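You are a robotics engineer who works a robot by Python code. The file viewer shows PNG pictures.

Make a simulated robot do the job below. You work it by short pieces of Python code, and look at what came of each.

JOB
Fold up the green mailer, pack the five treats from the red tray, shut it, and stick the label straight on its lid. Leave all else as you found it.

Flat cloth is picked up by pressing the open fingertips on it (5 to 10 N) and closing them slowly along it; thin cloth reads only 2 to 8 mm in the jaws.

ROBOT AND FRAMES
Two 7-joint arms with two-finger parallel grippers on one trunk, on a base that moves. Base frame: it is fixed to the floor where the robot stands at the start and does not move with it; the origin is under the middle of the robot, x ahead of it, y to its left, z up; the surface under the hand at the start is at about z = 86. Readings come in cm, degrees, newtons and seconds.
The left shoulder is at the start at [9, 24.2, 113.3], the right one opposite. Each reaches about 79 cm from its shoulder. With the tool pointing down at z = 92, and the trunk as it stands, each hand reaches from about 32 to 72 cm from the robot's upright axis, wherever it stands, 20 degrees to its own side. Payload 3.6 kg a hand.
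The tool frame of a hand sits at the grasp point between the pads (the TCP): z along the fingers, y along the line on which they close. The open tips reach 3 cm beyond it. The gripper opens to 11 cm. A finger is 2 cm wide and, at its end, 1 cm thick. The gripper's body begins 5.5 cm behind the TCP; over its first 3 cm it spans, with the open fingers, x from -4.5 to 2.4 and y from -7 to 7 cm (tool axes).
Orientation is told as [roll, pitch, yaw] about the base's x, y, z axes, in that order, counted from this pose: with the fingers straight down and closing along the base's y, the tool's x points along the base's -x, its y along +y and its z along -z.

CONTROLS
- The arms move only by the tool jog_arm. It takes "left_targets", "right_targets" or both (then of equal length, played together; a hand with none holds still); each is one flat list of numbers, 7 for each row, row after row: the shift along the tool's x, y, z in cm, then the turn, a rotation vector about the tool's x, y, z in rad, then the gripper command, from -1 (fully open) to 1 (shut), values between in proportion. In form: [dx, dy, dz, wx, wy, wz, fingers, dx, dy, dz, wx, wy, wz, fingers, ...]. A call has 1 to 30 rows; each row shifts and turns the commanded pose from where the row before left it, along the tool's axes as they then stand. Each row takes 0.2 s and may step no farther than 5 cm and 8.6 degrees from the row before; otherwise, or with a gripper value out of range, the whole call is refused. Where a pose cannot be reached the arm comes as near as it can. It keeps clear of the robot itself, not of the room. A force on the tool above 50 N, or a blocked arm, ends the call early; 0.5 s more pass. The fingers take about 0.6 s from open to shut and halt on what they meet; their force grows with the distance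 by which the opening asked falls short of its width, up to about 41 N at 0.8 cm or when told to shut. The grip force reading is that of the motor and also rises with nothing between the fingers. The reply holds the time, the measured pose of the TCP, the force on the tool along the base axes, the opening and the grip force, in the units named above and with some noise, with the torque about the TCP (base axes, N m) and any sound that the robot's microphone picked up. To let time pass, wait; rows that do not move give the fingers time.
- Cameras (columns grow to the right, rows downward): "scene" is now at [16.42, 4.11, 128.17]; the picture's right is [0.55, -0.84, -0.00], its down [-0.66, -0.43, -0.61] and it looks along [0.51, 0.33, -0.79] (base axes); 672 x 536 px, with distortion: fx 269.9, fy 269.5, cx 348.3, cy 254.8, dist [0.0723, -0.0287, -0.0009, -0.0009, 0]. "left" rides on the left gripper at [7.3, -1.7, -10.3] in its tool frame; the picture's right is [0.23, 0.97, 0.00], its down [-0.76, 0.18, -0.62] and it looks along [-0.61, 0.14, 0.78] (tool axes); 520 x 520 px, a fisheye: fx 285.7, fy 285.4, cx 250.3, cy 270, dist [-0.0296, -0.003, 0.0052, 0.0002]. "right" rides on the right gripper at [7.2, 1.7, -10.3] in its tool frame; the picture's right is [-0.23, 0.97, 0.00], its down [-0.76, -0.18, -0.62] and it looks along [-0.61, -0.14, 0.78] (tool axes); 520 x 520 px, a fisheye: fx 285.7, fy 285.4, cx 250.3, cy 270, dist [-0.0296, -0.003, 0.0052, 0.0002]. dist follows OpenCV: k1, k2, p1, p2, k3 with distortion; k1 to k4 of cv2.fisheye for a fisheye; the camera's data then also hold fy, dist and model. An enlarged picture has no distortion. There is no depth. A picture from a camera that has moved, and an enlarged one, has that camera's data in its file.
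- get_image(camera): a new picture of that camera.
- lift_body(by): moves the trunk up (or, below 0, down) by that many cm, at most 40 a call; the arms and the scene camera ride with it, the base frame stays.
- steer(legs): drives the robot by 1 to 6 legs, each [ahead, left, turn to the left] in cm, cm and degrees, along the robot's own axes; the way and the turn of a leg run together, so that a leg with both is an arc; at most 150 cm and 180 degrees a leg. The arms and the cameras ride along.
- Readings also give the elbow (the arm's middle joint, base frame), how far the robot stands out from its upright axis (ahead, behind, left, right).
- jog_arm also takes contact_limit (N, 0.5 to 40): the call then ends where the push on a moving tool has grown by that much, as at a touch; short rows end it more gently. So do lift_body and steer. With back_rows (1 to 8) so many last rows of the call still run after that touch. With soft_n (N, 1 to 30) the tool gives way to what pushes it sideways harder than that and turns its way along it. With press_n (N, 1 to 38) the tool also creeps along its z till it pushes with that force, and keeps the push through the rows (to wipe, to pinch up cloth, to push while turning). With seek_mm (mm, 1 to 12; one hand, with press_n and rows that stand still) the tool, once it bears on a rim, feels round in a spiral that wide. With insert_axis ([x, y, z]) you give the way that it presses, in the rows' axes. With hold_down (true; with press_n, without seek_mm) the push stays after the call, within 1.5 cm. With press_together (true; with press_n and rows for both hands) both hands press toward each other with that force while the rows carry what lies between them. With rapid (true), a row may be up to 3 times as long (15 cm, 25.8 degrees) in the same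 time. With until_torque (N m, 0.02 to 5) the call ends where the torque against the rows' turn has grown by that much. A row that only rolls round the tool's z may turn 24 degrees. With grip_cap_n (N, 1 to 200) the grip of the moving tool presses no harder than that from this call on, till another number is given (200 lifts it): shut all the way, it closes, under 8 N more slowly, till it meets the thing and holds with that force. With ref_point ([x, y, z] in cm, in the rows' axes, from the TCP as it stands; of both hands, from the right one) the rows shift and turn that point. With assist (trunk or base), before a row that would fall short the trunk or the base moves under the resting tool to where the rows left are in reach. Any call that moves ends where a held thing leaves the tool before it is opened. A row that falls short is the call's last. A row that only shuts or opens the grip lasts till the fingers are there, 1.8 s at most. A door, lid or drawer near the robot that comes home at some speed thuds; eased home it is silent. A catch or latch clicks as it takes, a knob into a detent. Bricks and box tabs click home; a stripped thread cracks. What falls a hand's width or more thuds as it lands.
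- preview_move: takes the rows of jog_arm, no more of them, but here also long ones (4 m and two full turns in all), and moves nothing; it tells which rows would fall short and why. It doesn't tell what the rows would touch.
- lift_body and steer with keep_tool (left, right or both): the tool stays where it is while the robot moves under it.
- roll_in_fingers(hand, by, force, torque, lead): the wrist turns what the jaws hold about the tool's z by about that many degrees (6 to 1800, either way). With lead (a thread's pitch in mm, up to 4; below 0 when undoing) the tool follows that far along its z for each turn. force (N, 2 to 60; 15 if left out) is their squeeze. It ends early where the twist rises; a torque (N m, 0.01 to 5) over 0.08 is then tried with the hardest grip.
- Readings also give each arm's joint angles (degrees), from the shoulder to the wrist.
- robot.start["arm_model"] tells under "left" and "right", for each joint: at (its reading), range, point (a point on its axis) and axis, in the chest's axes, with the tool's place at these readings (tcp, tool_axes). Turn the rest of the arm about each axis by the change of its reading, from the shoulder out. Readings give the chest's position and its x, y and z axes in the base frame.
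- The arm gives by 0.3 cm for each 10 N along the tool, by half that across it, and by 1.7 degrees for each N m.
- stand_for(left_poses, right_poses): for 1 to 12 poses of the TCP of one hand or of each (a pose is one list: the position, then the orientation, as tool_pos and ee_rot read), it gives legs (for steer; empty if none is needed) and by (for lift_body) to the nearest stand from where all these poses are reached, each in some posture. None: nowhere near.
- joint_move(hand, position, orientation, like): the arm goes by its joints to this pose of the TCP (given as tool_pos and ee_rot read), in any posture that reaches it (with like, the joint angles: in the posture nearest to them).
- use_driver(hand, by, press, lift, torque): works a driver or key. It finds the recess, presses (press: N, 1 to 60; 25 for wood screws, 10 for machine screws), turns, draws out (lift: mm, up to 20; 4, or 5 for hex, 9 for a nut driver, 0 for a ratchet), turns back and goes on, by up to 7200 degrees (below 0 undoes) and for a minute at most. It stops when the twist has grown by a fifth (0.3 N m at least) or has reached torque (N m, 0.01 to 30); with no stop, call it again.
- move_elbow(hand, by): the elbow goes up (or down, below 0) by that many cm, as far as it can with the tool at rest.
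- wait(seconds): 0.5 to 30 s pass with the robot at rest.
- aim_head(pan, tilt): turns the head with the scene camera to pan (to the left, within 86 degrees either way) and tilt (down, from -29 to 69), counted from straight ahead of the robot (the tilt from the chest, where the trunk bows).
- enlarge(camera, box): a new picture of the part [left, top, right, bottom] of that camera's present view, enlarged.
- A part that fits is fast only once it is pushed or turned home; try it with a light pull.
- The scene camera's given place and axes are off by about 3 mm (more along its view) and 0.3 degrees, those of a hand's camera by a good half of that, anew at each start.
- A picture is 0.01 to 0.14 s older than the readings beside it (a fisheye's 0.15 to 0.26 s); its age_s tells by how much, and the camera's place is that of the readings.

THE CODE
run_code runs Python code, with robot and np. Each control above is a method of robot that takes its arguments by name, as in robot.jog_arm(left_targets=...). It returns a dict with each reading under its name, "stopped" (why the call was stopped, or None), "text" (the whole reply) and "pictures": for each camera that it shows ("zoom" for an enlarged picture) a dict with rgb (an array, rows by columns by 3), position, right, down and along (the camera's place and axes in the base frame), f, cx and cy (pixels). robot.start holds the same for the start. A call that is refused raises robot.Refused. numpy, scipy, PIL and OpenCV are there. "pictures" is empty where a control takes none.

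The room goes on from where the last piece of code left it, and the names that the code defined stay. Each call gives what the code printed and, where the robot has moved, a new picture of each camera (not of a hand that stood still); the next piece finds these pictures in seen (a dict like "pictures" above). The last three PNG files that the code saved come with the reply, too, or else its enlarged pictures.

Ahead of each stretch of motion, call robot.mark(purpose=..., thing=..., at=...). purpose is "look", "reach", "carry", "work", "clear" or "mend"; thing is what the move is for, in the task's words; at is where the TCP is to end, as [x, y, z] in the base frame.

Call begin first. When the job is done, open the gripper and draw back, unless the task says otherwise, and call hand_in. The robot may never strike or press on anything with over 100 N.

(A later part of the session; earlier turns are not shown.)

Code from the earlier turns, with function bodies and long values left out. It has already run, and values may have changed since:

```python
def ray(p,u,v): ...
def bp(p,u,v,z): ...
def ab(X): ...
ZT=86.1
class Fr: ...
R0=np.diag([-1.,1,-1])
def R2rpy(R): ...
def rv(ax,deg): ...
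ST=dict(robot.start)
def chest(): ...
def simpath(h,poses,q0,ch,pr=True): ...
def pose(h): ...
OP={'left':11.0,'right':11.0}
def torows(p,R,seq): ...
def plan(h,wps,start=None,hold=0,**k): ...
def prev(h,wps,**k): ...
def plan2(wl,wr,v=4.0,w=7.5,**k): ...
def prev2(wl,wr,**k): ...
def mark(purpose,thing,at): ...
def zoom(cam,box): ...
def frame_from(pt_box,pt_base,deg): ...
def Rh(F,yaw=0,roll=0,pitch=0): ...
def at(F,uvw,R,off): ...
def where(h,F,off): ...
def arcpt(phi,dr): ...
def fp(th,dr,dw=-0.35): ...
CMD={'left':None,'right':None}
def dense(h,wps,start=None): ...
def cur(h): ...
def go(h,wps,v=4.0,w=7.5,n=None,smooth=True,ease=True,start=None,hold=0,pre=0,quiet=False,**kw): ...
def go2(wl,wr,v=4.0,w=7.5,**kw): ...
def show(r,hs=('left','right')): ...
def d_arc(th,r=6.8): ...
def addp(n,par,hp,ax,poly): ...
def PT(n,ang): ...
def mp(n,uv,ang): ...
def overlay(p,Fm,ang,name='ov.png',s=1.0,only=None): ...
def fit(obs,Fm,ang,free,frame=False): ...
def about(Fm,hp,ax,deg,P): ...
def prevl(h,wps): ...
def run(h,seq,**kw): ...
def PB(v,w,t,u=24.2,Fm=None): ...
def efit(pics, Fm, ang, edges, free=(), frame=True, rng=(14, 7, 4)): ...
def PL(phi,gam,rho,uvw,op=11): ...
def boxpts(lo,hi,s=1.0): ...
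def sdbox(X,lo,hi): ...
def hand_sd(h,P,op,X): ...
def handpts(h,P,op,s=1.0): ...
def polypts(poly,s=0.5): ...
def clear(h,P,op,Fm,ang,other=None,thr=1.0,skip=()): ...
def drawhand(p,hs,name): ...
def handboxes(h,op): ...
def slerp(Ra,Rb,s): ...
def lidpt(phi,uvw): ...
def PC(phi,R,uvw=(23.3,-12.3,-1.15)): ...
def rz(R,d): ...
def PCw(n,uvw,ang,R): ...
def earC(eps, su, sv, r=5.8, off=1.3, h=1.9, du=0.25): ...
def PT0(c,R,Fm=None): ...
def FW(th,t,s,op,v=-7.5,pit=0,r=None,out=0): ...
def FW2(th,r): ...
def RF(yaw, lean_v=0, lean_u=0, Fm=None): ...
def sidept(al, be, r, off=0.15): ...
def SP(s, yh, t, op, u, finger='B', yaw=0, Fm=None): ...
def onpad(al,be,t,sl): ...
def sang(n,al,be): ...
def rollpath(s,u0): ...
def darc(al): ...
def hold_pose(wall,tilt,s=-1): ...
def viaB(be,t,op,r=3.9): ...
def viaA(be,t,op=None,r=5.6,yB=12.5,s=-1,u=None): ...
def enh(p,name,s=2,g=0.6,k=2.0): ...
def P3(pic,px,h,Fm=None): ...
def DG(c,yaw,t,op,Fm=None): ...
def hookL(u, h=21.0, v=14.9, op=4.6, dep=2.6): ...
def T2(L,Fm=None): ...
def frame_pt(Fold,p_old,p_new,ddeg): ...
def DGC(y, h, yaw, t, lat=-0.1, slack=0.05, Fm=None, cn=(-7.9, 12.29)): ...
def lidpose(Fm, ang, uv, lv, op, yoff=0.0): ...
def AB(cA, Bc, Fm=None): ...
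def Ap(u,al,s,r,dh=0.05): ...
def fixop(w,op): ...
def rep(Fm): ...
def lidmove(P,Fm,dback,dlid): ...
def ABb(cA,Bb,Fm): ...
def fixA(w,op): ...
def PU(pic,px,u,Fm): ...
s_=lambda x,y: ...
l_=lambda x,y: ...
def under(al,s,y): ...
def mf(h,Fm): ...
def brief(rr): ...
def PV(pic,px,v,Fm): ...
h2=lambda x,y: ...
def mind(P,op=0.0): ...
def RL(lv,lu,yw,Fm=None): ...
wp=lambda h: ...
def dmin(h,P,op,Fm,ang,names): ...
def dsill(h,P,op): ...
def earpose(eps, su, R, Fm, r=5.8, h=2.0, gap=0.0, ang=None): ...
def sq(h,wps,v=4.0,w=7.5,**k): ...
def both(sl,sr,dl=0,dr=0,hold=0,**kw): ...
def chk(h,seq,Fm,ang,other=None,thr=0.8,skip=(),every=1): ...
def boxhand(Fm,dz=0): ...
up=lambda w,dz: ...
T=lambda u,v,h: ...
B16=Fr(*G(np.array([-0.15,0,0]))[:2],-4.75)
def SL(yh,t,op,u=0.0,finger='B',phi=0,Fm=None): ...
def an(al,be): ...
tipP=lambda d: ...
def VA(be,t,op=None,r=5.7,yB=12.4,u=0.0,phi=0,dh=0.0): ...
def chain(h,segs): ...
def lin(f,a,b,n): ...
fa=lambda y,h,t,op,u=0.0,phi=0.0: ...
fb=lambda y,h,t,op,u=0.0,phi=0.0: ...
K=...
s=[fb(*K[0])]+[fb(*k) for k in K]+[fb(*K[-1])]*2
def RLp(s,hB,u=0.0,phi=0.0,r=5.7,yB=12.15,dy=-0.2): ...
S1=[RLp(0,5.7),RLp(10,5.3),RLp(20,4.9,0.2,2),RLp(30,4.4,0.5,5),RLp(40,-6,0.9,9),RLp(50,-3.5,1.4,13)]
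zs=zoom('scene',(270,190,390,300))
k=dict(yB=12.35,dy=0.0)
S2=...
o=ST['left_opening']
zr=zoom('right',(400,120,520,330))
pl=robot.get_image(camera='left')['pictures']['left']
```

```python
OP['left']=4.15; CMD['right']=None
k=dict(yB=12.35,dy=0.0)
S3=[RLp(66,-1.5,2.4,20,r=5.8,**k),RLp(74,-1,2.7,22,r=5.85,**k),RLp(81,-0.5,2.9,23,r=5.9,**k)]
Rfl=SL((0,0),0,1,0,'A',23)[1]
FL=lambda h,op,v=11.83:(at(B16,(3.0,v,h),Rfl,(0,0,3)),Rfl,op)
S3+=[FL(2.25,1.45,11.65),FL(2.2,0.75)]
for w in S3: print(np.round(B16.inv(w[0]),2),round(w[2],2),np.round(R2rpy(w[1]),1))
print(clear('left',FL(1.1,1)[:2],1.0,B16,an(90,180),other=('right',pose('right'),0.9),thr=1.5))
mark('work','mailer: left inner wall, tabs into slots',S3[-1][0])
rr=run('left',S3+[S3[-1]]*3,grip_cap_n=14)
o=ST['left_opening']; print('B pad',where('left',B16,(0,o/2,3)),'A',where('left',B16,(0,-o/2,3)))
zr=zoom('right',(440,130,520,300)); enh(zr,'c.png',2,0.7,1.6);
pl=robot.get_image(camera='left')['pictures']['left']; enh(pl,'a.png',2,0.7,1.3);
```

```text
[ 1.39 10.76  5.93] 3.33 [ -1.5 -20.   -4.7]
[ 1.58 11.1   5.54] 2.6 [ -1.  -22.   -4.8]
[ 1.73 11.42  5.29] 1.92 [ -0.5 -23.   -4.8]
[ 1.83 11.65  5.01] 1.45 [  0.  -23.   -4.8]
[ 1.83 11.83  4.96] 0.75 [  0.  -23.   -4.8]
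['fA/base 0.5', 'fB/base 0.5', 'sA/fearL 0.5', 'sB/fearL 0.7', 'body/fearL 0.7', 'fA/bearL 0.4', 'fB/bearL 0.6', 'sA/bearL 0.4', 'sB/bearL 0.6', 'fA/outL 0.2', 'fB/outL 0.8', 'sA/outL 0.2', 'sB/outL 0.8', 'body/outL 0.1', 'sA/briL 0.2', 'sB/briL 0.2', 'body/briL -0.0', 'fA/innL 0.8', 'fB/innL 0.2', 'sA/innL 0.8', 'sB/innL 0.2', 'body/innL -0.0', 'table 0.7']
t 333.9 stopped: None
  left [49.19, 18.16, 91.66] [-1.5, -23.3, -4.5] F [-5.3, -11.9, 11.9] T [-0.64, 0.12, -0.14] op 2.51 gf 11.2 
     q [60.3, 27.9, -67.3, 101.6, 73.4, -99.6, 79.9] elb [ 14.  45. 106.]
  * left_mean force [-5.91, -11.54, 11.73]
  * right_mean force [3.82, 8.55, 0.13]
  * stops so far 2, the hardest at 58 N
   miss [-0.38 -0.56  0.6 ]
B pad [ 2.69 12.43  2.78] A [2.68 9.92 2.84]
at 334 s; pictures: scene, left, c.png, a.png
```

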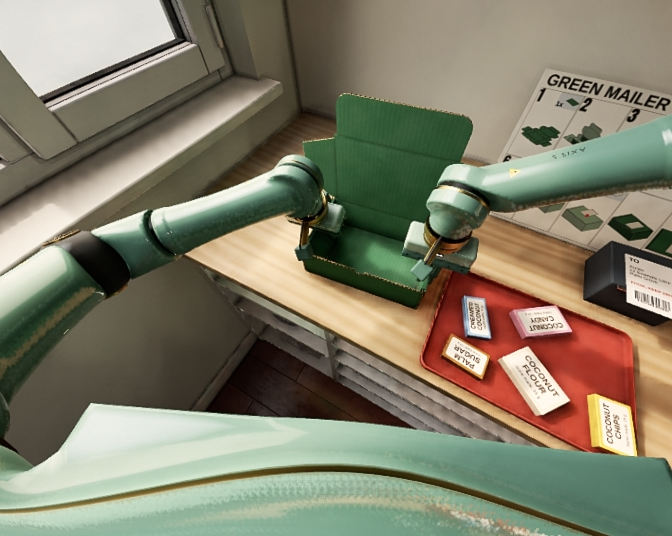

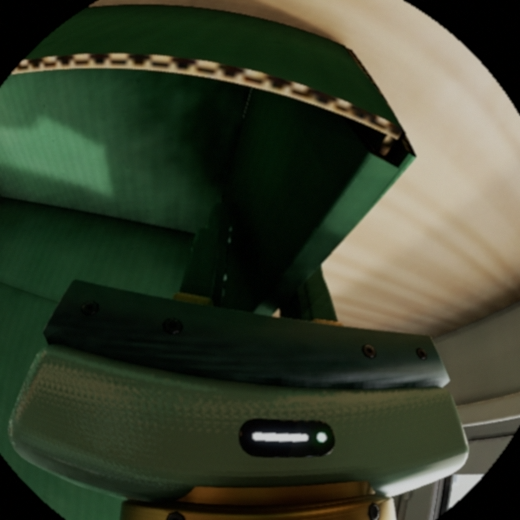

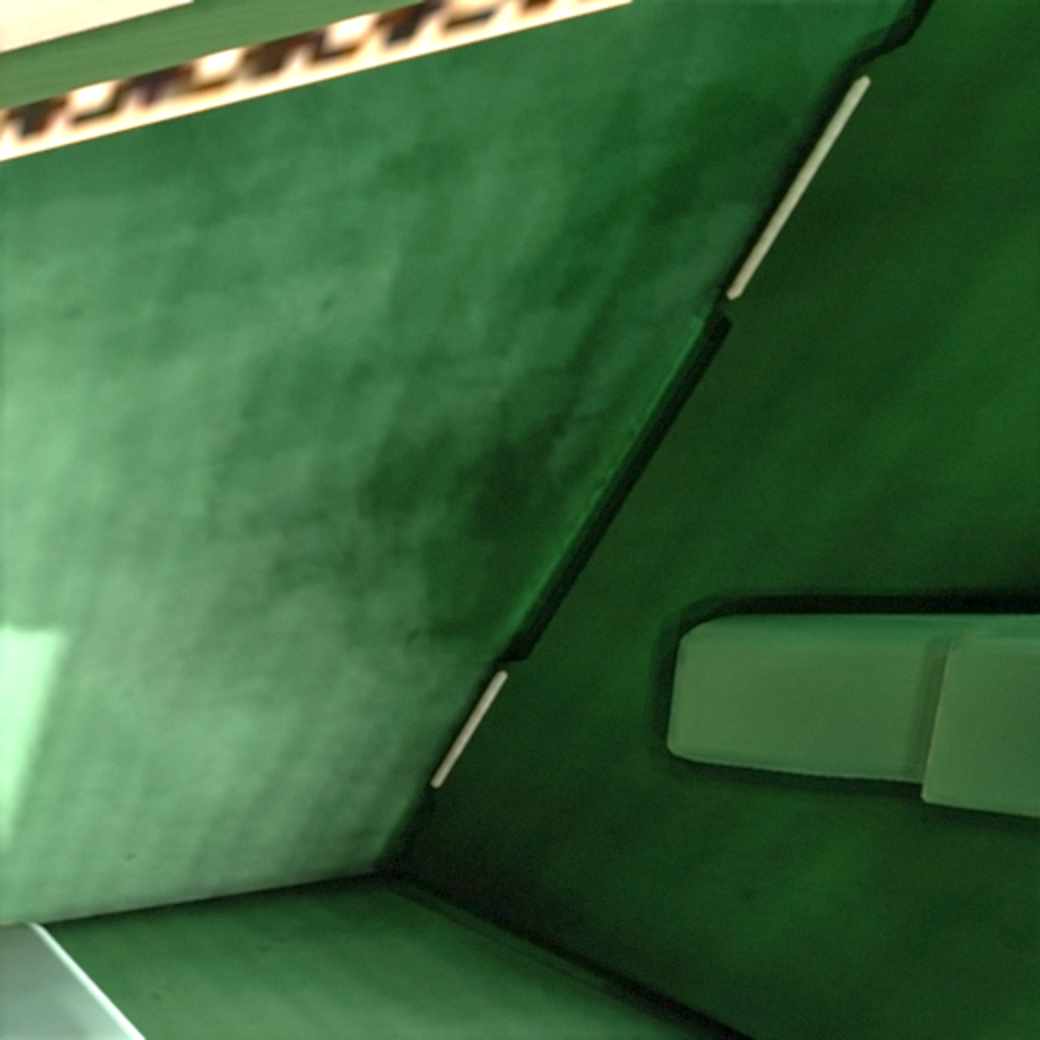

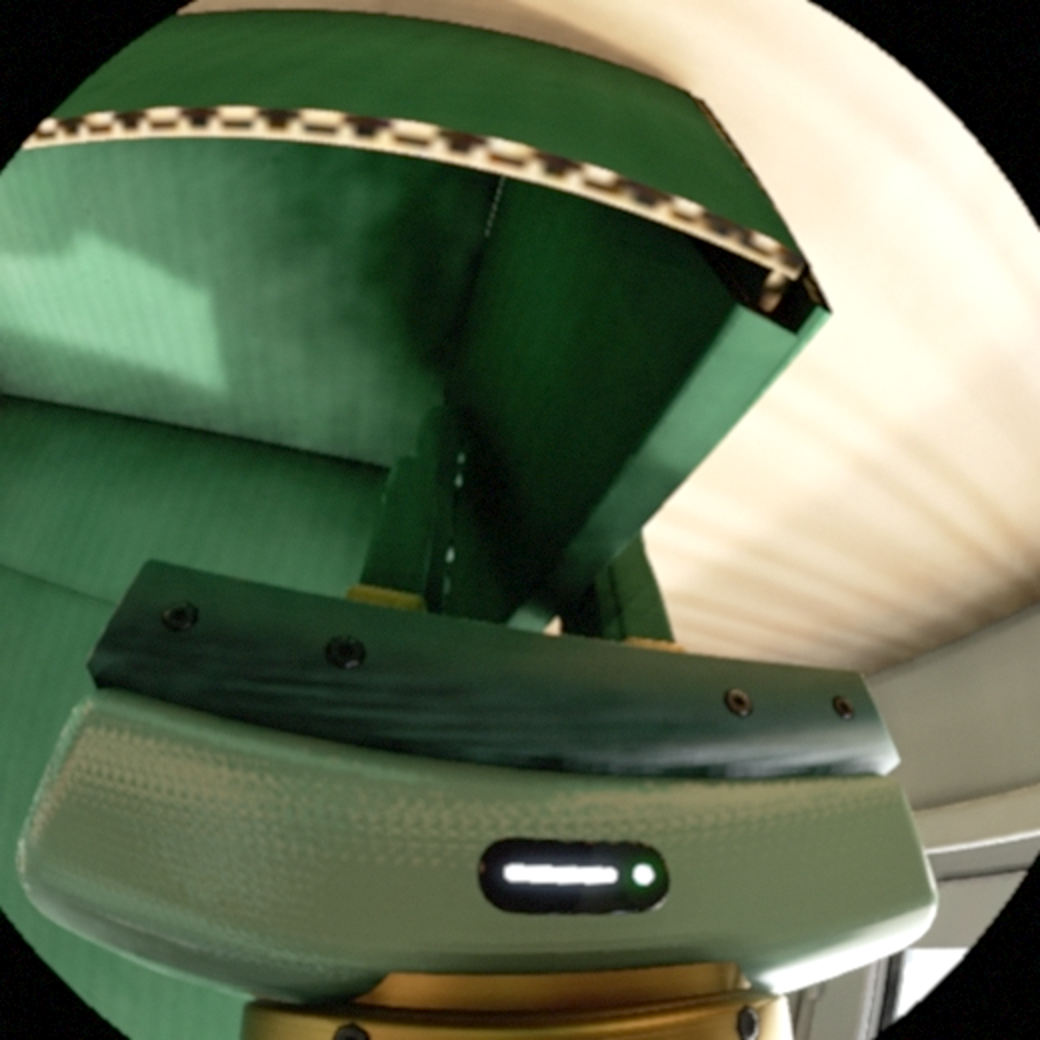

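```python
FL=lambda h,op,v=11.83,u=2.75:(at(B16,(u,v,h),Rfl,(0,0,3)),Rfl,op)
s=[FL(2.7,2.2,11.3),FL(3.0,2.0,11.3),FL(3.05,1.65,11.45),FL(3.1,1.3,11.62),FL(3.1,0.95,11.78),FL(3.05,0.6,11.83)]
mark('work','mailer: left inner wall, tabs into slots',s[-1][0])
rr=run('left',s+[s[-1]]*3,grip_cap_n=24)
o=ST['left_opening']; print('B pad',where('left',B16,(0,o/2,3)),'A',where('left',B16,(0,-o/2,3)))
zr=zoom('right',(440,130,520,300)); enh(zr,'c.png',2,0.7,1.6);
pl=robot.get_image(camera='left')['pictures']['left']; enh(pl,'a.png',2,0.7,1.3);
```

```text
t 336.2 stopped: None
  left [49.18, 18.77, 91.98] [-0.2, -23.1, -5.2] F [-1.6, -2.4, -1.1] T [-0.08, -0.13, -0.25] op 0.93 gf 17.4 
     q [60.8, 28.6, -67.5, 102.5, 74.0, -101.2, 80.5] elb [ 13.  46. 106.]
  * left_mean force [-2.05, -2.01, 0.12]
  * right_mean force [1.7, 2.54, 1.47]
  * stops so far 2, the hardest at 58 N
   miss [-0.14  0.03  0.07]
B pad [ 2.62 12.3   3.12] A [ 2.61 11.37  3.12]
at 336 s; pictures: scene, left, c.png, a.png
```

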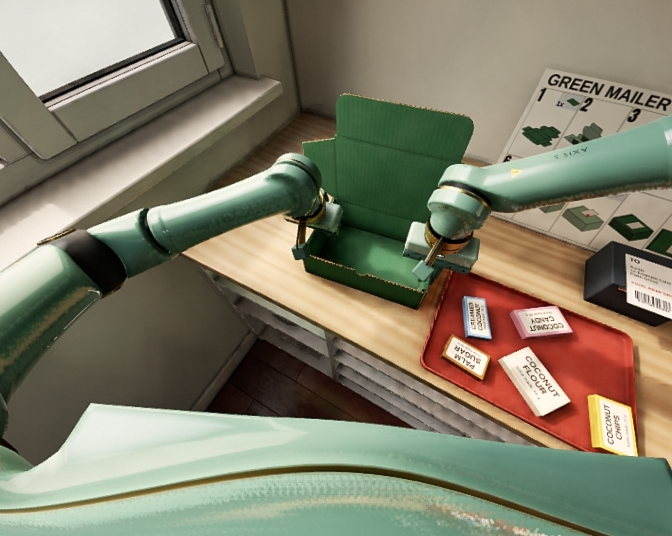

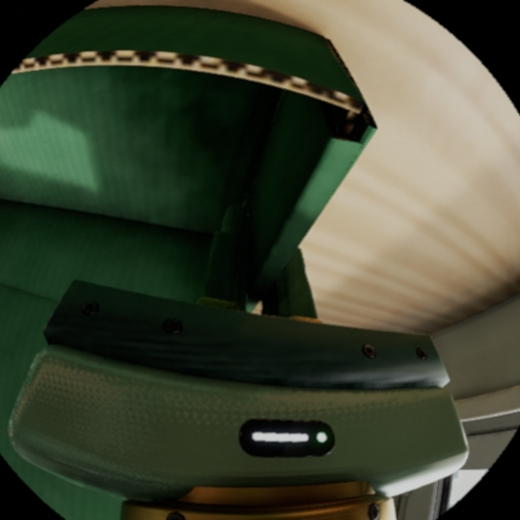

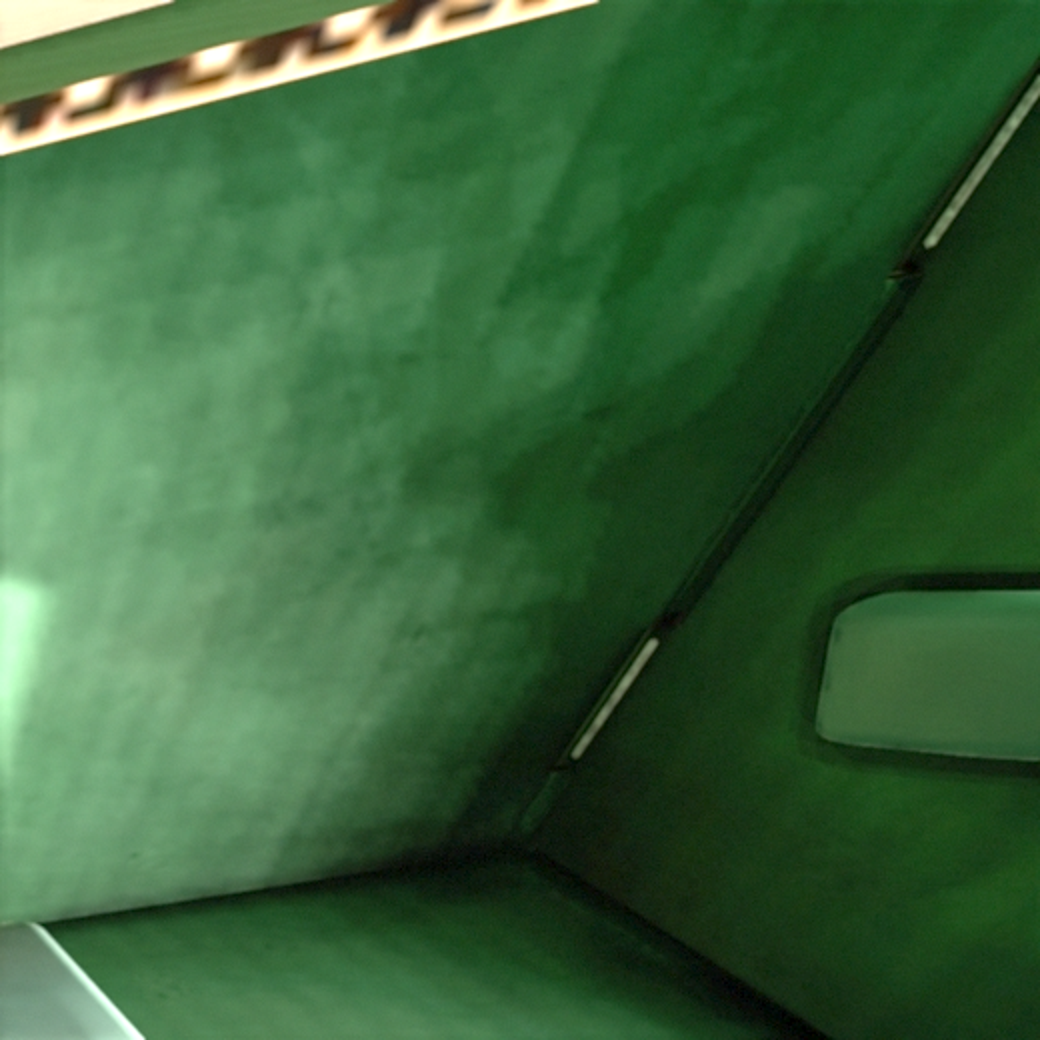

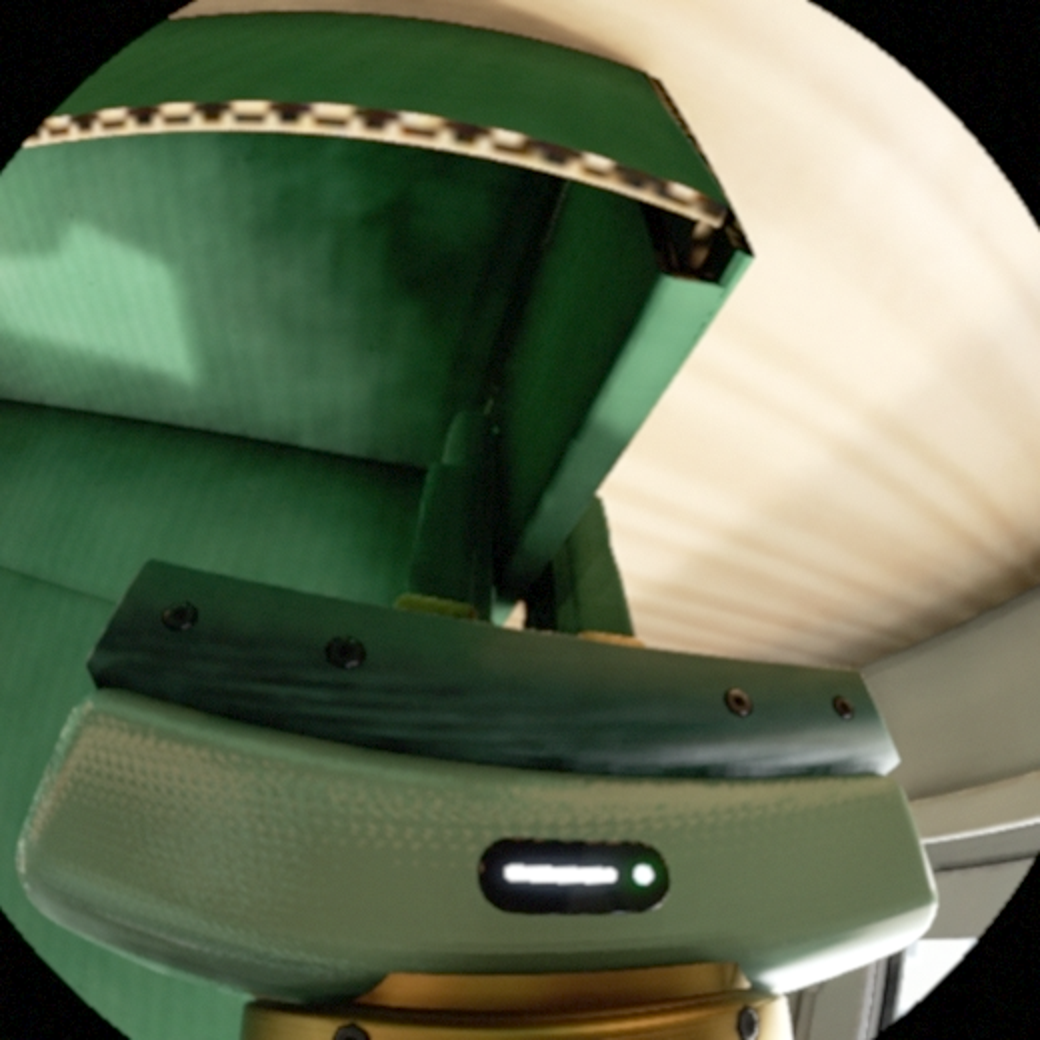

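```python
s=[FL(3.05,0.2),FL(3.05,0.2),FL(2.7,0.2),FL(2.3,0.2),FL(1.9,0.2),FL(1.55,0.2),FL(1.25,0.2),FL(1.0,0.2),FL(0.8,0.2),FL(0.8,0.2),FL(0.8,0.2)]
mark('work','mailer: rolled edge of the left wall, tabs into slots',s[-1][0])
rr=run('left',s,grip_cap_n=4,contact_limit=26)
o=ST['left_opening']; print('B pad',where('left',B16,(0,o/2,3)),'palm',where('left',B16,(2.4,0,-5.5)))
zr=zoom('right',(455,130,520,300)); enh(zr,'c.png',2,0.7,1.6);
pl=robot.get_image(camera='left')['pictures']['left']; enh(pl,'a.png',2,0.7,1.3);
```

```text
t 338.5 stopped: None
  left [49.25, 18.69, 89.92] [-0.5, -23.1, -4.7] F [-0.4, -1.5, 7.3] T [-0.1, 0.1, -0.16] op 0.98 gf 4.0 
     q [58.9, 28.1, -67.9, 100.5, 70.9, -98.0, 78.7] elb [ 13.  45. 105.]
  * left_mean force [-0.74, -1.86, 7.02]
  * right_mean force [1.42, 1.36, 1.01]
  * heard click, click
  * stops so far 2, the hardest at 58 N
   miss [-0.07 -0.05  0.26]
B pad [ 2.69 12.24  1.06] palm [-2.85 11.82  7.94]
at 339 s; pictures: scene, left, c.png, a.png
```

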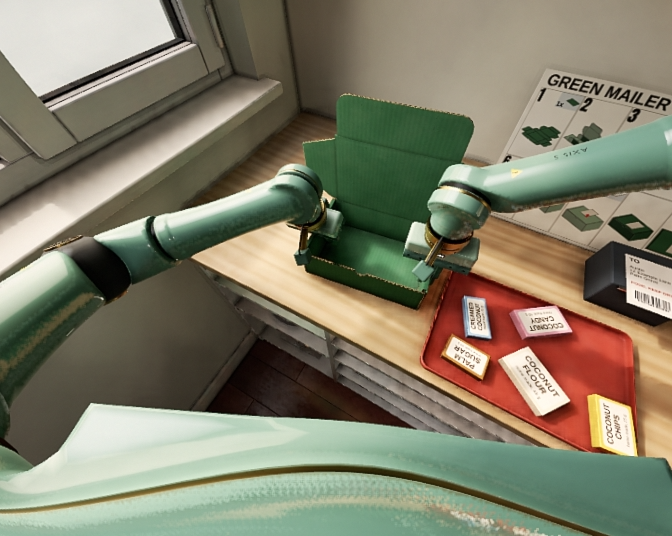

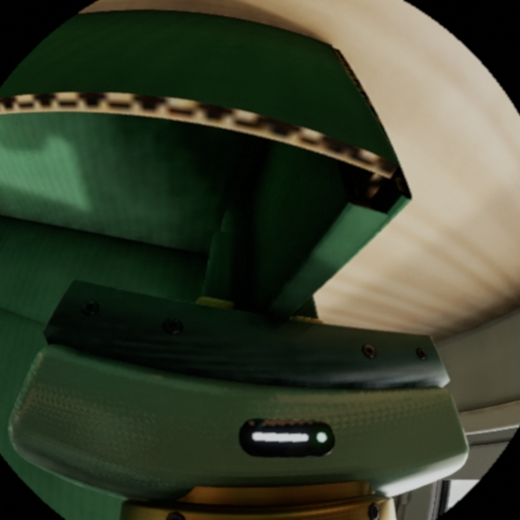

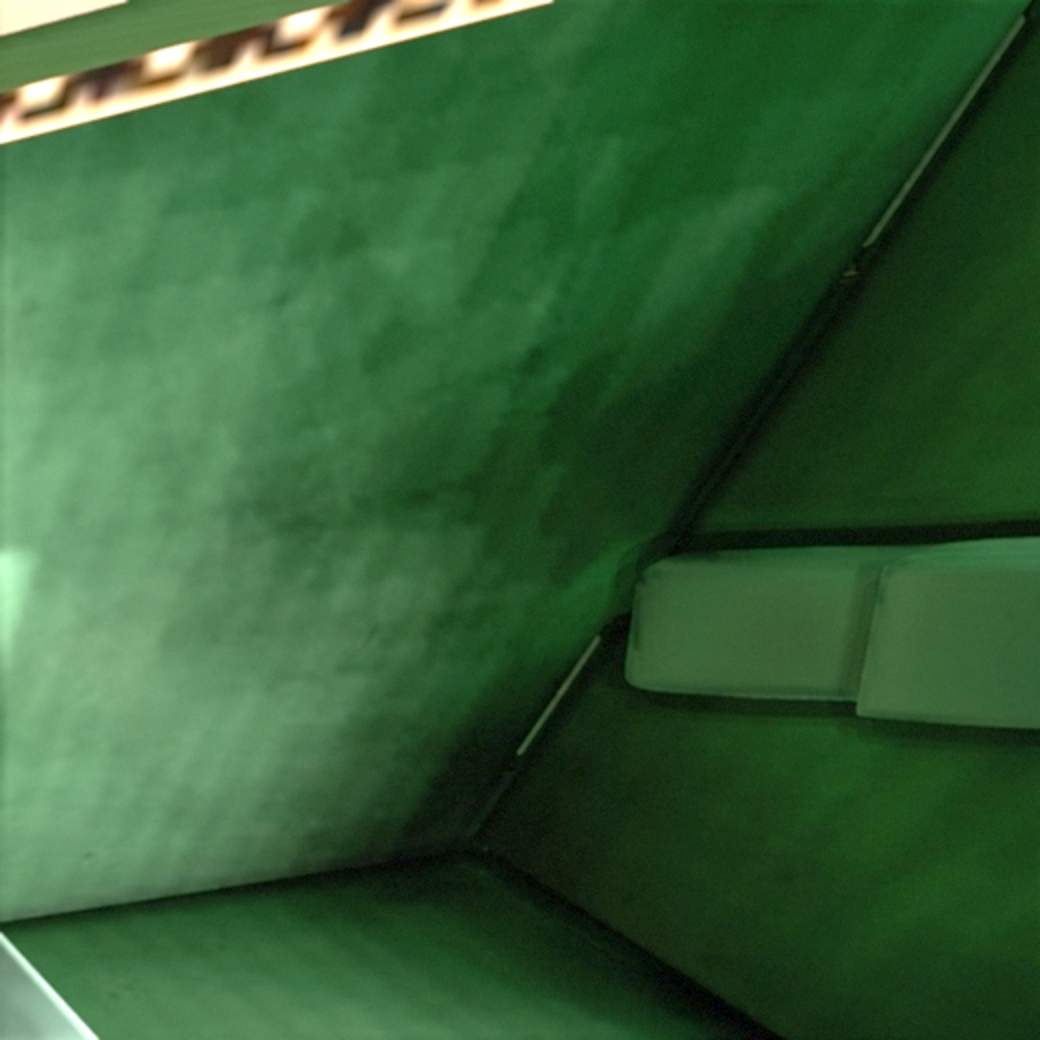

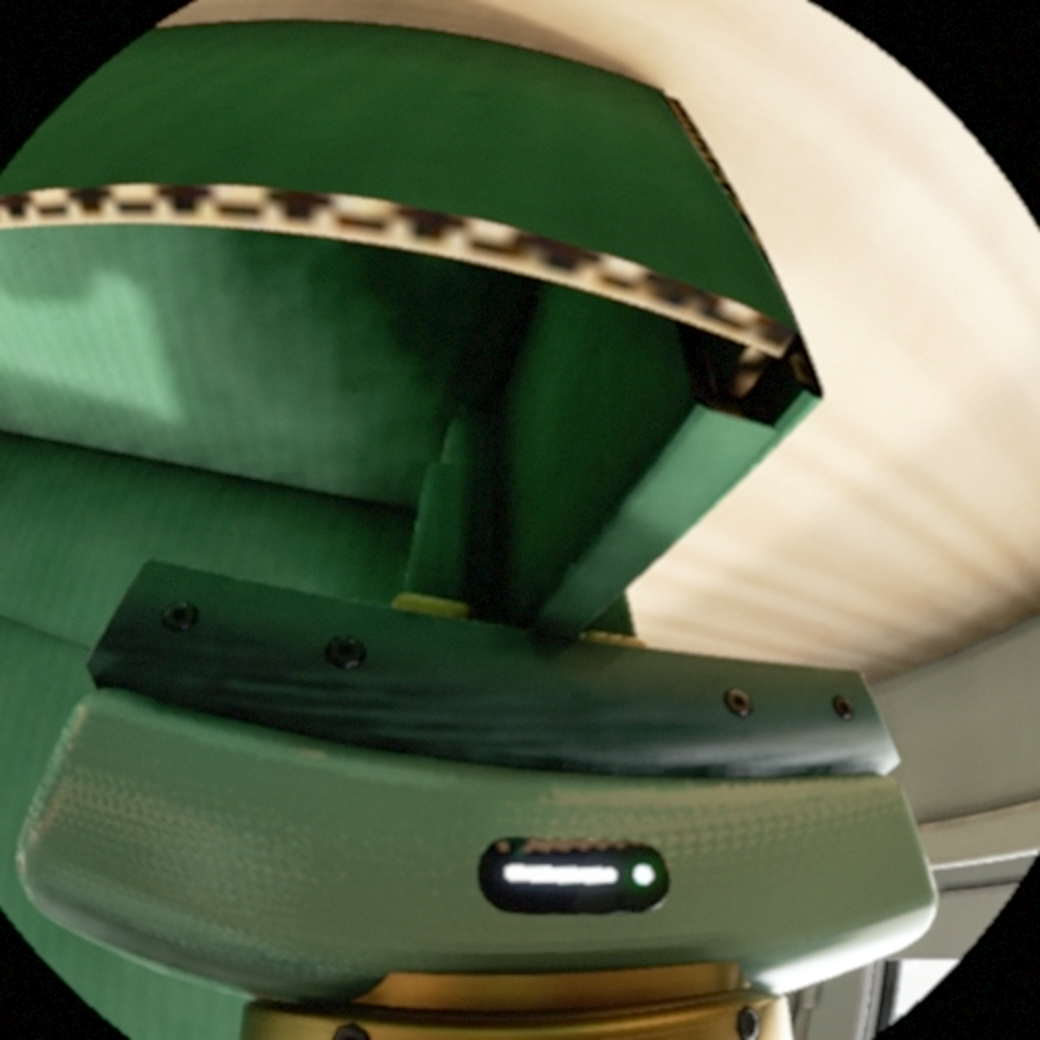

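```python
t1=zoom('scene',(430,280,560,400)); t2=zoom('scene',(490,330,650,470)); t3=zoom('right',(0,30,170,310))
enh(t1,'a.png',2,1,1); enh(t2,'b.png',2,1,1); enh(t3,'c.png',2,1,1)
print(t1['rgb'].shape,t2['rgb'].shape,t3['rgb'].shape)
```

```text
(538, 672, 3) (538, 672, 3) (520, 520, 3)
at 339 s; pictures: a.png, b.png, c.png
```

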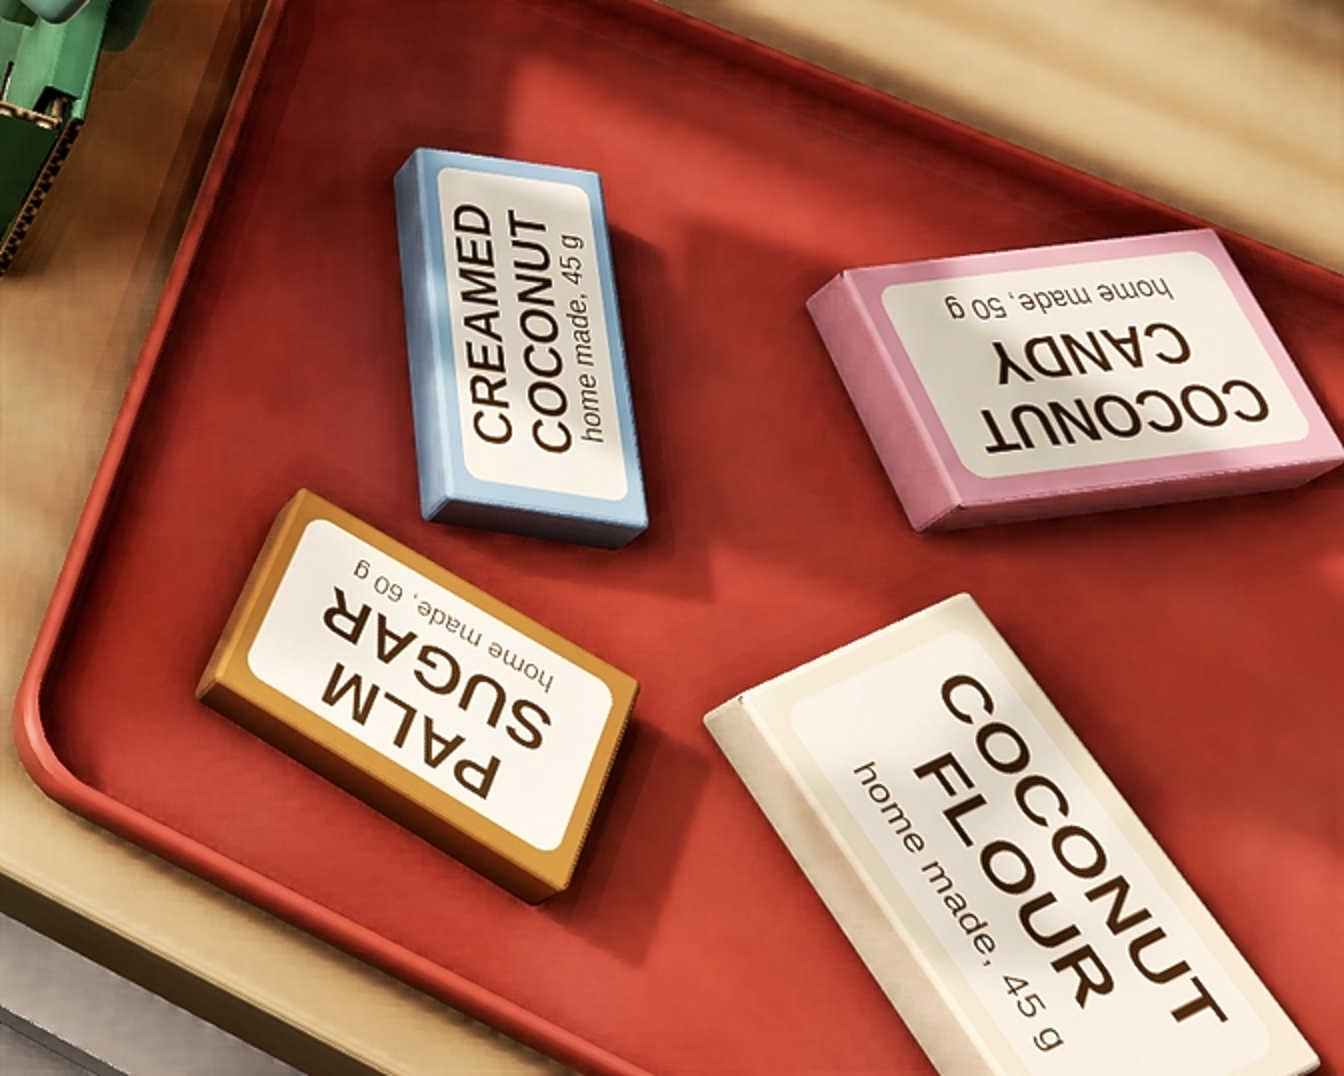

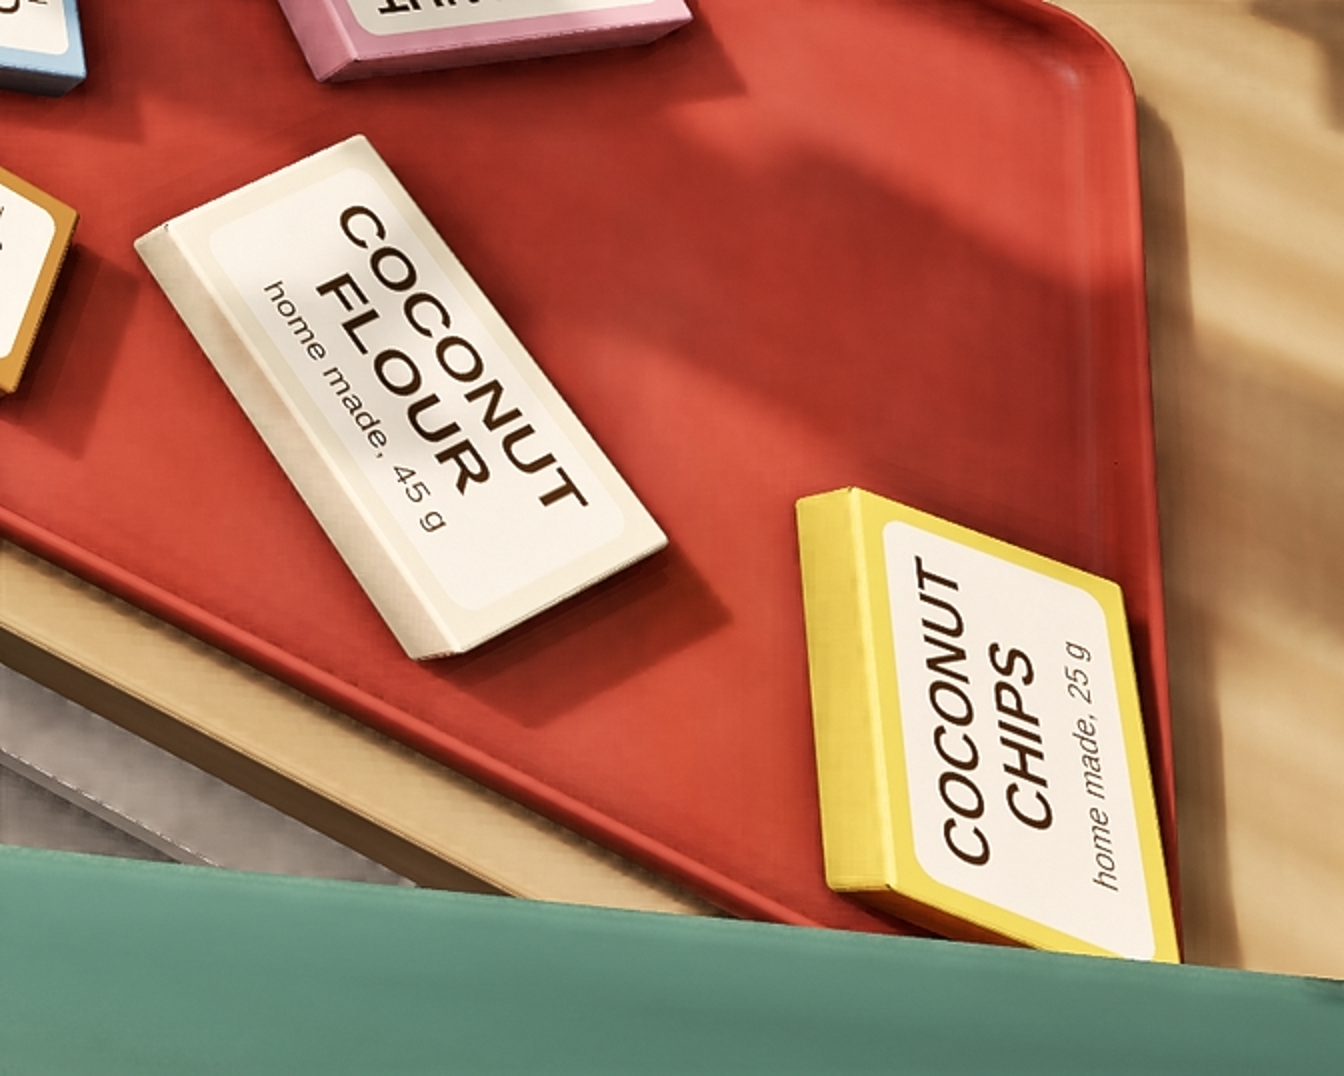

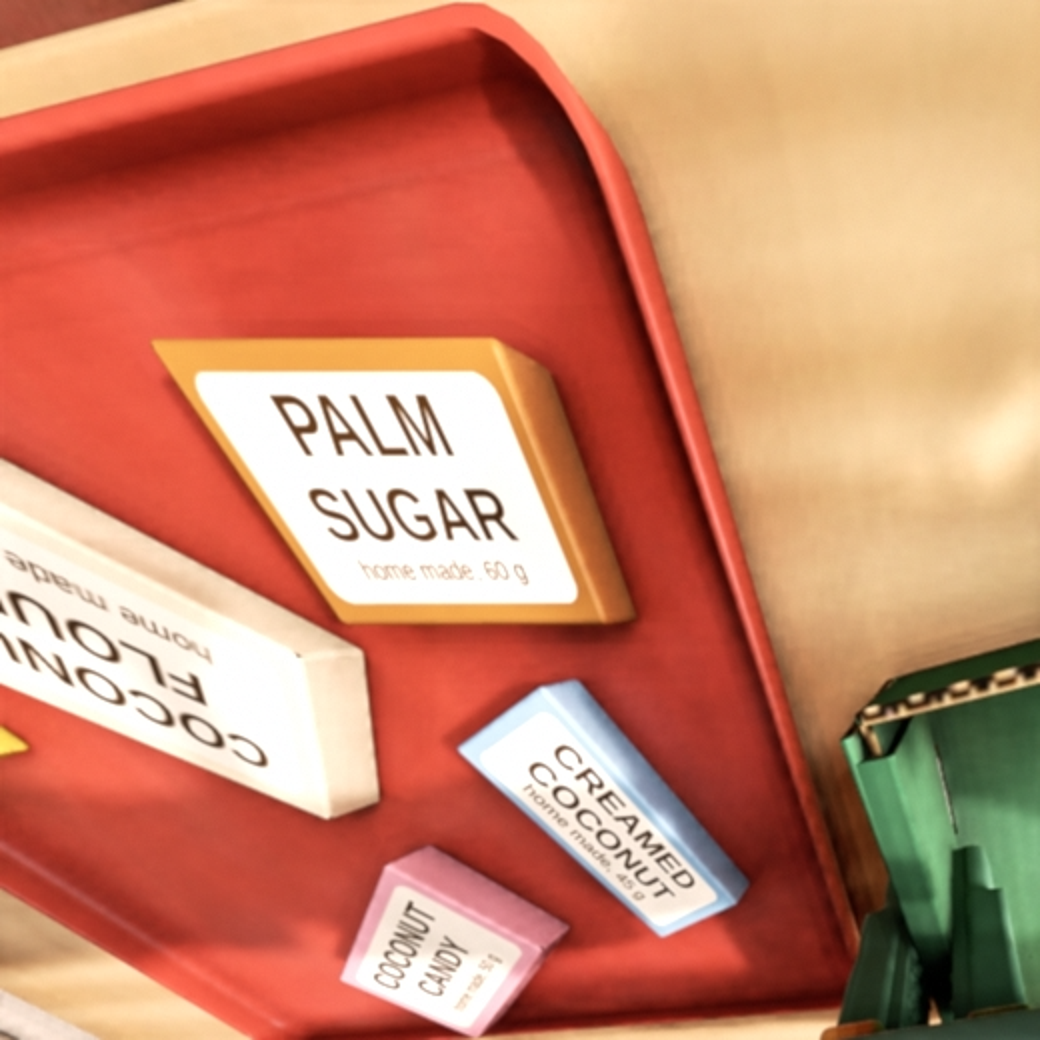

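```python
from scipy.optimize import least_squares
# corners: (sx,sy,top) with x along the long side
OBS={
'sugar':[(t1,(302,490),(1,-1,1)),(t1,(640,683),(-1,-1,1)),(t1,(567,885),(-1,1,1)),(t1,(216,676),(1,1,1)),(t1,(198,696),(1,1,0)),(t1,(535,903),(-1,1,0)),
         (t3,(152,340),(-1,1,1)),(t3,(497,339),(1,1,1)),(t3,(602,622),(1,-1,1)),(t3,(343,623),(-1,-1,1)),(t3,(635,618),(1,-1,0))],
'cream':[(t1,(416,149),(1,1,1)),(t1,(600,173),(1,-1,1)),(t1,(648,526),(-1,-1,1)),(t1,(443,500),(-1,1,1)),(t1,(424,519),(-1,1,0)),(t1,(616,548),(-1,-1,0)),(t1,(395,175),(1,1,0)),
         (t3,(542,686),(-1,1,1)),(t3,(458,748),(-1,-1,1)),(t3,(662,936),(1,-1,1)),(t3,(733,903),(1,1,1)),(t3,(577,680),(-1,1,0)),(t3,(748,885),(1,1,0))],
'candy':[(t1,(843,272),(-1,1,1)),(t1,(1213,229),(1,1,1)),(t2,(692,16),(1,-1,1)),(t1,(958,507),(-1,-1,1)),(t1,(918,531),(-1,-1,0)),(t1,(808,302),(-1,1,0)),
         (t3,(387,864),(-1,-1,1)),(t3,(543,948),(-1,1,1)),(t3,(477,1036),(1,1,1)),(t3,(341,978),(1,-1,1)),(t3,(430,846),(-1,-1,0)),(t3,(569,928),(-1,1,0))],
'flour':[(t2,(165,224),(1,1,1)),(t2,(360,135),(1,-1,1)),(t2,(667,543),(-1,-1,1)),(t2,(456,651),(-1,1,1)),(t2,(135,244),(1,1,0)),(t2,(414,658),(-1,1,0)),
         (t3,(303,655),(1,1,1)),(t3,(330,818),(1,-1,1)),(t3,(362,648),(1,1,0)),(t3,(379,800),(1,-1,0))],
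'chips':[(t2,(853,488),(1,1,1)),(t2,(1120,585),(1,-1,1)),(t2,(890,888),(-1,1,1)),(t2,(797,503),(1,1,0)),(t2,(829,888),(-1,1,0))]}
INIT={'sugar':(32,-14,80),'cream':(40,-15,20),'candy':(42,-27,-60),'flour':(31,-25,45),'chips':(27,-35,0)}
NM=list(OBS)
def corner(x,z0,c): 
    a=np.radians(x[2]); return np.array([x[0]+np.cos(a)*c[0]*x[3]/2-np.sin(a)*c[1]*x[4]/2,x[1]+np.sin(a)*c[0]*x[3]/2+np.cos(a)*c[1]*x[4]/2,z0+c[2]*x[5]])
def resT(X):
    out=[]
    for i,n in enumerate(NM):
        x=X[6*i:6*i+6]
        for p,px,c in OBS[n]:
            d=ray(p,px[0]/2,px[1]/2); D=corner(x,X[30],c)-np.array(p['position'])-(X[31:34] if p is t3 else 0); out+=list(D-d*(D@d))
    return out+list(X[31:34]*0.5)+[(X[30]-86.45)*1.0]
X0=np.r_[np.concatenate([[*INIT[n],7,4,2] for n in NM]),86.4,0,0,0]
sT=least_squares(resT,X0); TR={n:sT.x[6*i:6*i+6] for i,n in enumerate(NM)}
for n in NM: print(n,np.round(TR[n],2),'table',np.round(ab(np.r_[TR[n][:2],0])[:2],1))
print('z0',sT.x[30],'right cam offset',np.round(sT.x[31:],2),'rms',np.sqrt(np.mean(sT.fun**2)))
for nm,p,px in (('rim front-left',t1,(30,760)),('rim right-back',t2,(1135,100)),('rim right',t2,(1165,600)),('rim right2',t2,(1182,950)),('rim front',t2,(400,725)),('rim front2',t2,(780,922)),('rim back',t1,(1000,140))):
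    print(nm,[np.round(ab(bp(p,px[0]/2,px[1]/2,ZT+h))[:2],1) for h in (1.5,2.0)])
```

```text
sugar [ 31.18 -13.25  71.25   6.79   4.42   1.43] table [33.3 -6.1]
cream [ 39.06 -15.08   5.66   7.84   3.85   1.4 ] table [41.4 -6.1]
candy [ 41.25 -26.26 -68.14   8.29   5.03   1.57] table [ 46.  -16.5]
flour [ 30.41 -23.72  36.39   8.79   5.42   1.57] table [ 34.9 -16.5]
chips [ 26.61 -34.32  -6.54   7.31   4.82   1.66] table [ 33.5 -27.6]
z0 86.55277561336277 right cam offset [ 0.52  0.31 -0.28] rms 0.03719761591256197
rim front-left [array([28.5,  0.2]), array([28.3,  0.2])]
rim right-back [array([ 49.3, -30.8]), array([ 48.9, -30.4])]
rim right [array([ 37.9, -30.9]), array([ 37.6, -30.5])]
rim right2 [array([ 31.3, -30.9]), array([ 31.1, -30.5])]
rim front [array([ 28.3, -17.4]), array([ 28.1, -17.2])]
rim front2 [array([ 28.2, -24.2]), array([ 28.1, -23.9])]
rim back [array([ 51. , -14.5]), array([ 50.6, -14.2])]
at 339 s; pictures: none, as the robot has not moved
```

```python
B17=Fr(*B16(np.array([0,0,0.]))[:2],-4.75); A11=an(90,180); A11.update(briR=85,innR=95)
ZF=86.5
def Ry(yaw): return rv([0,0,1],yaw)@R0
def grasp(n,yaw=None,along=0.0):
    x=TR[n]; yw=x[2] if yaw is None else yaw; d=np.array([np.cos(np.radians(x[2])),np.sin(np.radians(x[2]))])
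    return np.r_[x[:2]-[0.25,0.15]+d*along,ZF+3.35],Ry(yw),x[4]
pg,Rg,Wd=grasp('candy',along=0.0); print(pg,R2rpy(Rg))
pl0,Rl0=cur('left'); pr0,Rr0=cur('right')
Rwait=RF(0,-32,18,B17)
WL=[(pl0+np.array([0,0,0.3]),Rl0,3.0),(pl0-Rl0[:,2]*4.5,Rl0,3.0),(B17(np.array([-1.0,12.2,13.2])),RF(0,-3,22,B17),3.0),(B17(np.array([-1.5,20.5,17.0])),Rwait,3.0)]
WR=[(pr0+np.array([0,0,0.1]),Rr0,3.0),(pr0+np.array([0,0,3.5]),Rr0,3.0),(pr0+np.array([-0.3,-0.6,7.0]),Rr0,3.2),(np.r_[pr0[:2]*0.5+pg[:2]*0.5,99.5],Ry(-35),5.5),(pg+np.array([0,0,4.0]),Rg,Wd+1.5)]
sl=[WL[0]]*2+sq('left',WL,v=3.0)[1:]; sr=[WR[0]]*2+sq('right',WR,v=3.5)[1:]
sl=[(p,R,max(o,3.0)) for p,R,o in sl]; sr=[(p,R,max(o,3.0)) for p,R,o in sr]
chk('left',sl,B17,A11,thr=0.6); chk('right',sr,B17,A11,thr=0.6); print(len(sl),len(sr))
simpath('left',[w[:2] for w in WL],ST['left_joint angles'],chest()); simpath('right',[w[:2] for w in WR]+[(pg,Rg)],ST['right_joint angles'],chest());
for n,yw in (('flour',None),('chips',None),('cream',None),('sugar',-108.75)):
    g=grasp(n,yw); print(n,end=' '); simpath('right',[g[:2]],ST['right_joint angles'],chest())
```

```text
[ 41.   -26.41  89.85] [  0.     0.   -68.14]
  left 0 [ 1.6 11.8  3.9] ['fB/base 0.6', 'body/fearL 0.6', 'body/outL 0.0', 'body/briL 0.1', 'body/innL 0.1']
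  left 1 [ 1.6 11.8  3.9] ['fB/base 0.6', 'body/fearL 0.6', 'body/outL 0.0', 'body/briL 0.1', 'body/innL 0.1']
  left 2 [ 1.3 11.8  4.4] ['body/outL 0.5', 'body/briL 0.5', 'body/innL 0.5']
11 15
left err 0.0 max 0.0 [ 59.  28. -68. 100.  71. -98.  79.] elbow [ 13.  45. 105.] wrist [ 37.  28. 107.]
left err 0.0 max 0.0 [  62.   30.  -67.  107.   77. -105.   85.] elbow [ 13.  46. 107.] wrist [ 35.  28. 111.]
left err 0.0 max 0.0 [  67.   33.  -64.  112.   89. -110.   88.] elbow [ 13.  48. 110.] wrist [ 34.  29. 117.]
left err 0.0 max 0.0 [ 60.  47. -46.  99. 119. -96.  50.] elbow [  6.  52. 110.] wrist [ 33.  47. 118.]
right err 0.0 max 0.0 [ 108.   27. -124.  110. -110.   70. -103.] elbow [ 46. -20. 126.] wrist [ 43.   5. 111.]
right err 0.0 max 0.0 [ 112.   28. -123.  112. -107.   73. -105.] elbow [ 46. -21. 128.] wrist [ 43.   5. 115.]
right err 0.0 max 0.0 [ 116.   30. -121.  115. -104.   76. -107.] elbow [ 45. -22. 130.] wrist [ 43.   4. 118.]
right err 0.0 max 0.0 [ 121.   50. -127.  125. -109.   79.  -88.] elbow [ 43. -33. 130.] wrist [ 45.  -6. 118.]
right err 0.0 max 0.0 [ 120.   70. -136.  127. -121.   78.  -69.] elbow [ 38. -42. 125.] wrist [ 46. -17. 113.]
right err 0.0 max 0.0 [ 112.   68. -137.  123. -123.   70.  -64.] elbow [ 39. -40. 124.] wrist [ 46. -17. 109.]
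flour right err 0.6 max 0.6 [ 113.   69. -146.  143. -140.   73. -148.] elbow [ 38. -41. 123.] wrist [ 35. -17. 109.]
chips right err 0.6 max 0.7 [ 117.  115. -141.  143. -149.   93. -155.] elbow [ 17. -51. 116.] wrist [ 34. -28. 109.]
cream right err 0.0 max 0.0 [ 111.   44. -137.  126. -122.   64. -110.] elbow [ 45. -29. 126.] wrist [ 41.  -6. 109.]
sugar right err 0.0 max 0.0 [  93.   48. -120.  140. -143.   85.   11.] elbow [ 44. -31. 119.] wrist [ 33.  -6. 109.]
at 339 s; pictures: none, as the robot has not moved
```

```python
def pv(h,poses):
    p,R=cur(h); rows=torows(p,R,[(w[0],w[1],OP[h]) for w in poses]); print(robot.preview_move(**{h+'_targets':rows})['text'])
for n,yw in (('flour',None),('chips',None),('sugar',-108.75)):
    g=grasp(n,yw); print(n); pv('right',[(pr0+[0,0,8],Rr0),(g[0]+[0,0,9],g[1]),g[:2]])
P=lambda p,R:[*map(float,p),*map(float,R2rpy(R))]
print(robot.stand_for(right_poses=[P(*grasp(n,yw)[:2]) for n,yw in (('flour',None),('chips',None),('sugar',-108.75),('candy',None))]+[P(B17(np.array([1.5,4.4,3.7])),Ry(-4.75))])['text'])
```

```text
flour
right hand would fall short: row 2, 3 (row 2: joint 4 at its end (1 is at the shoulder); short by 6.3 cm and 11.0 degrees; the last pose is in reach with the trunk moved by 5.0 cm; with assist the robot looks for a place from which the rows are in reach)
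chips
right hand would fall short: row 2, 3 (row 2: joint 4 at its end (1 is at the shoulder); short by 15.6 cm and 0.0 degrees; the last pose is in reach with the trunk moved by 5.0 cm; with assist the robot looks for a place from which the rows are in reach)
sugar
right hand would fall short: row 2 (row 2: joint 4 at its end (1 is at the shoulder); short by 1.3 cm and 8.0 degrees; another posture of the arm reaches the last pose; with assist the robot looks for a place from which the rows are in reach)
legs: [[0.0, 7.5, 0.0]]
by: 0.0
at 339 s; pictures: scene
```

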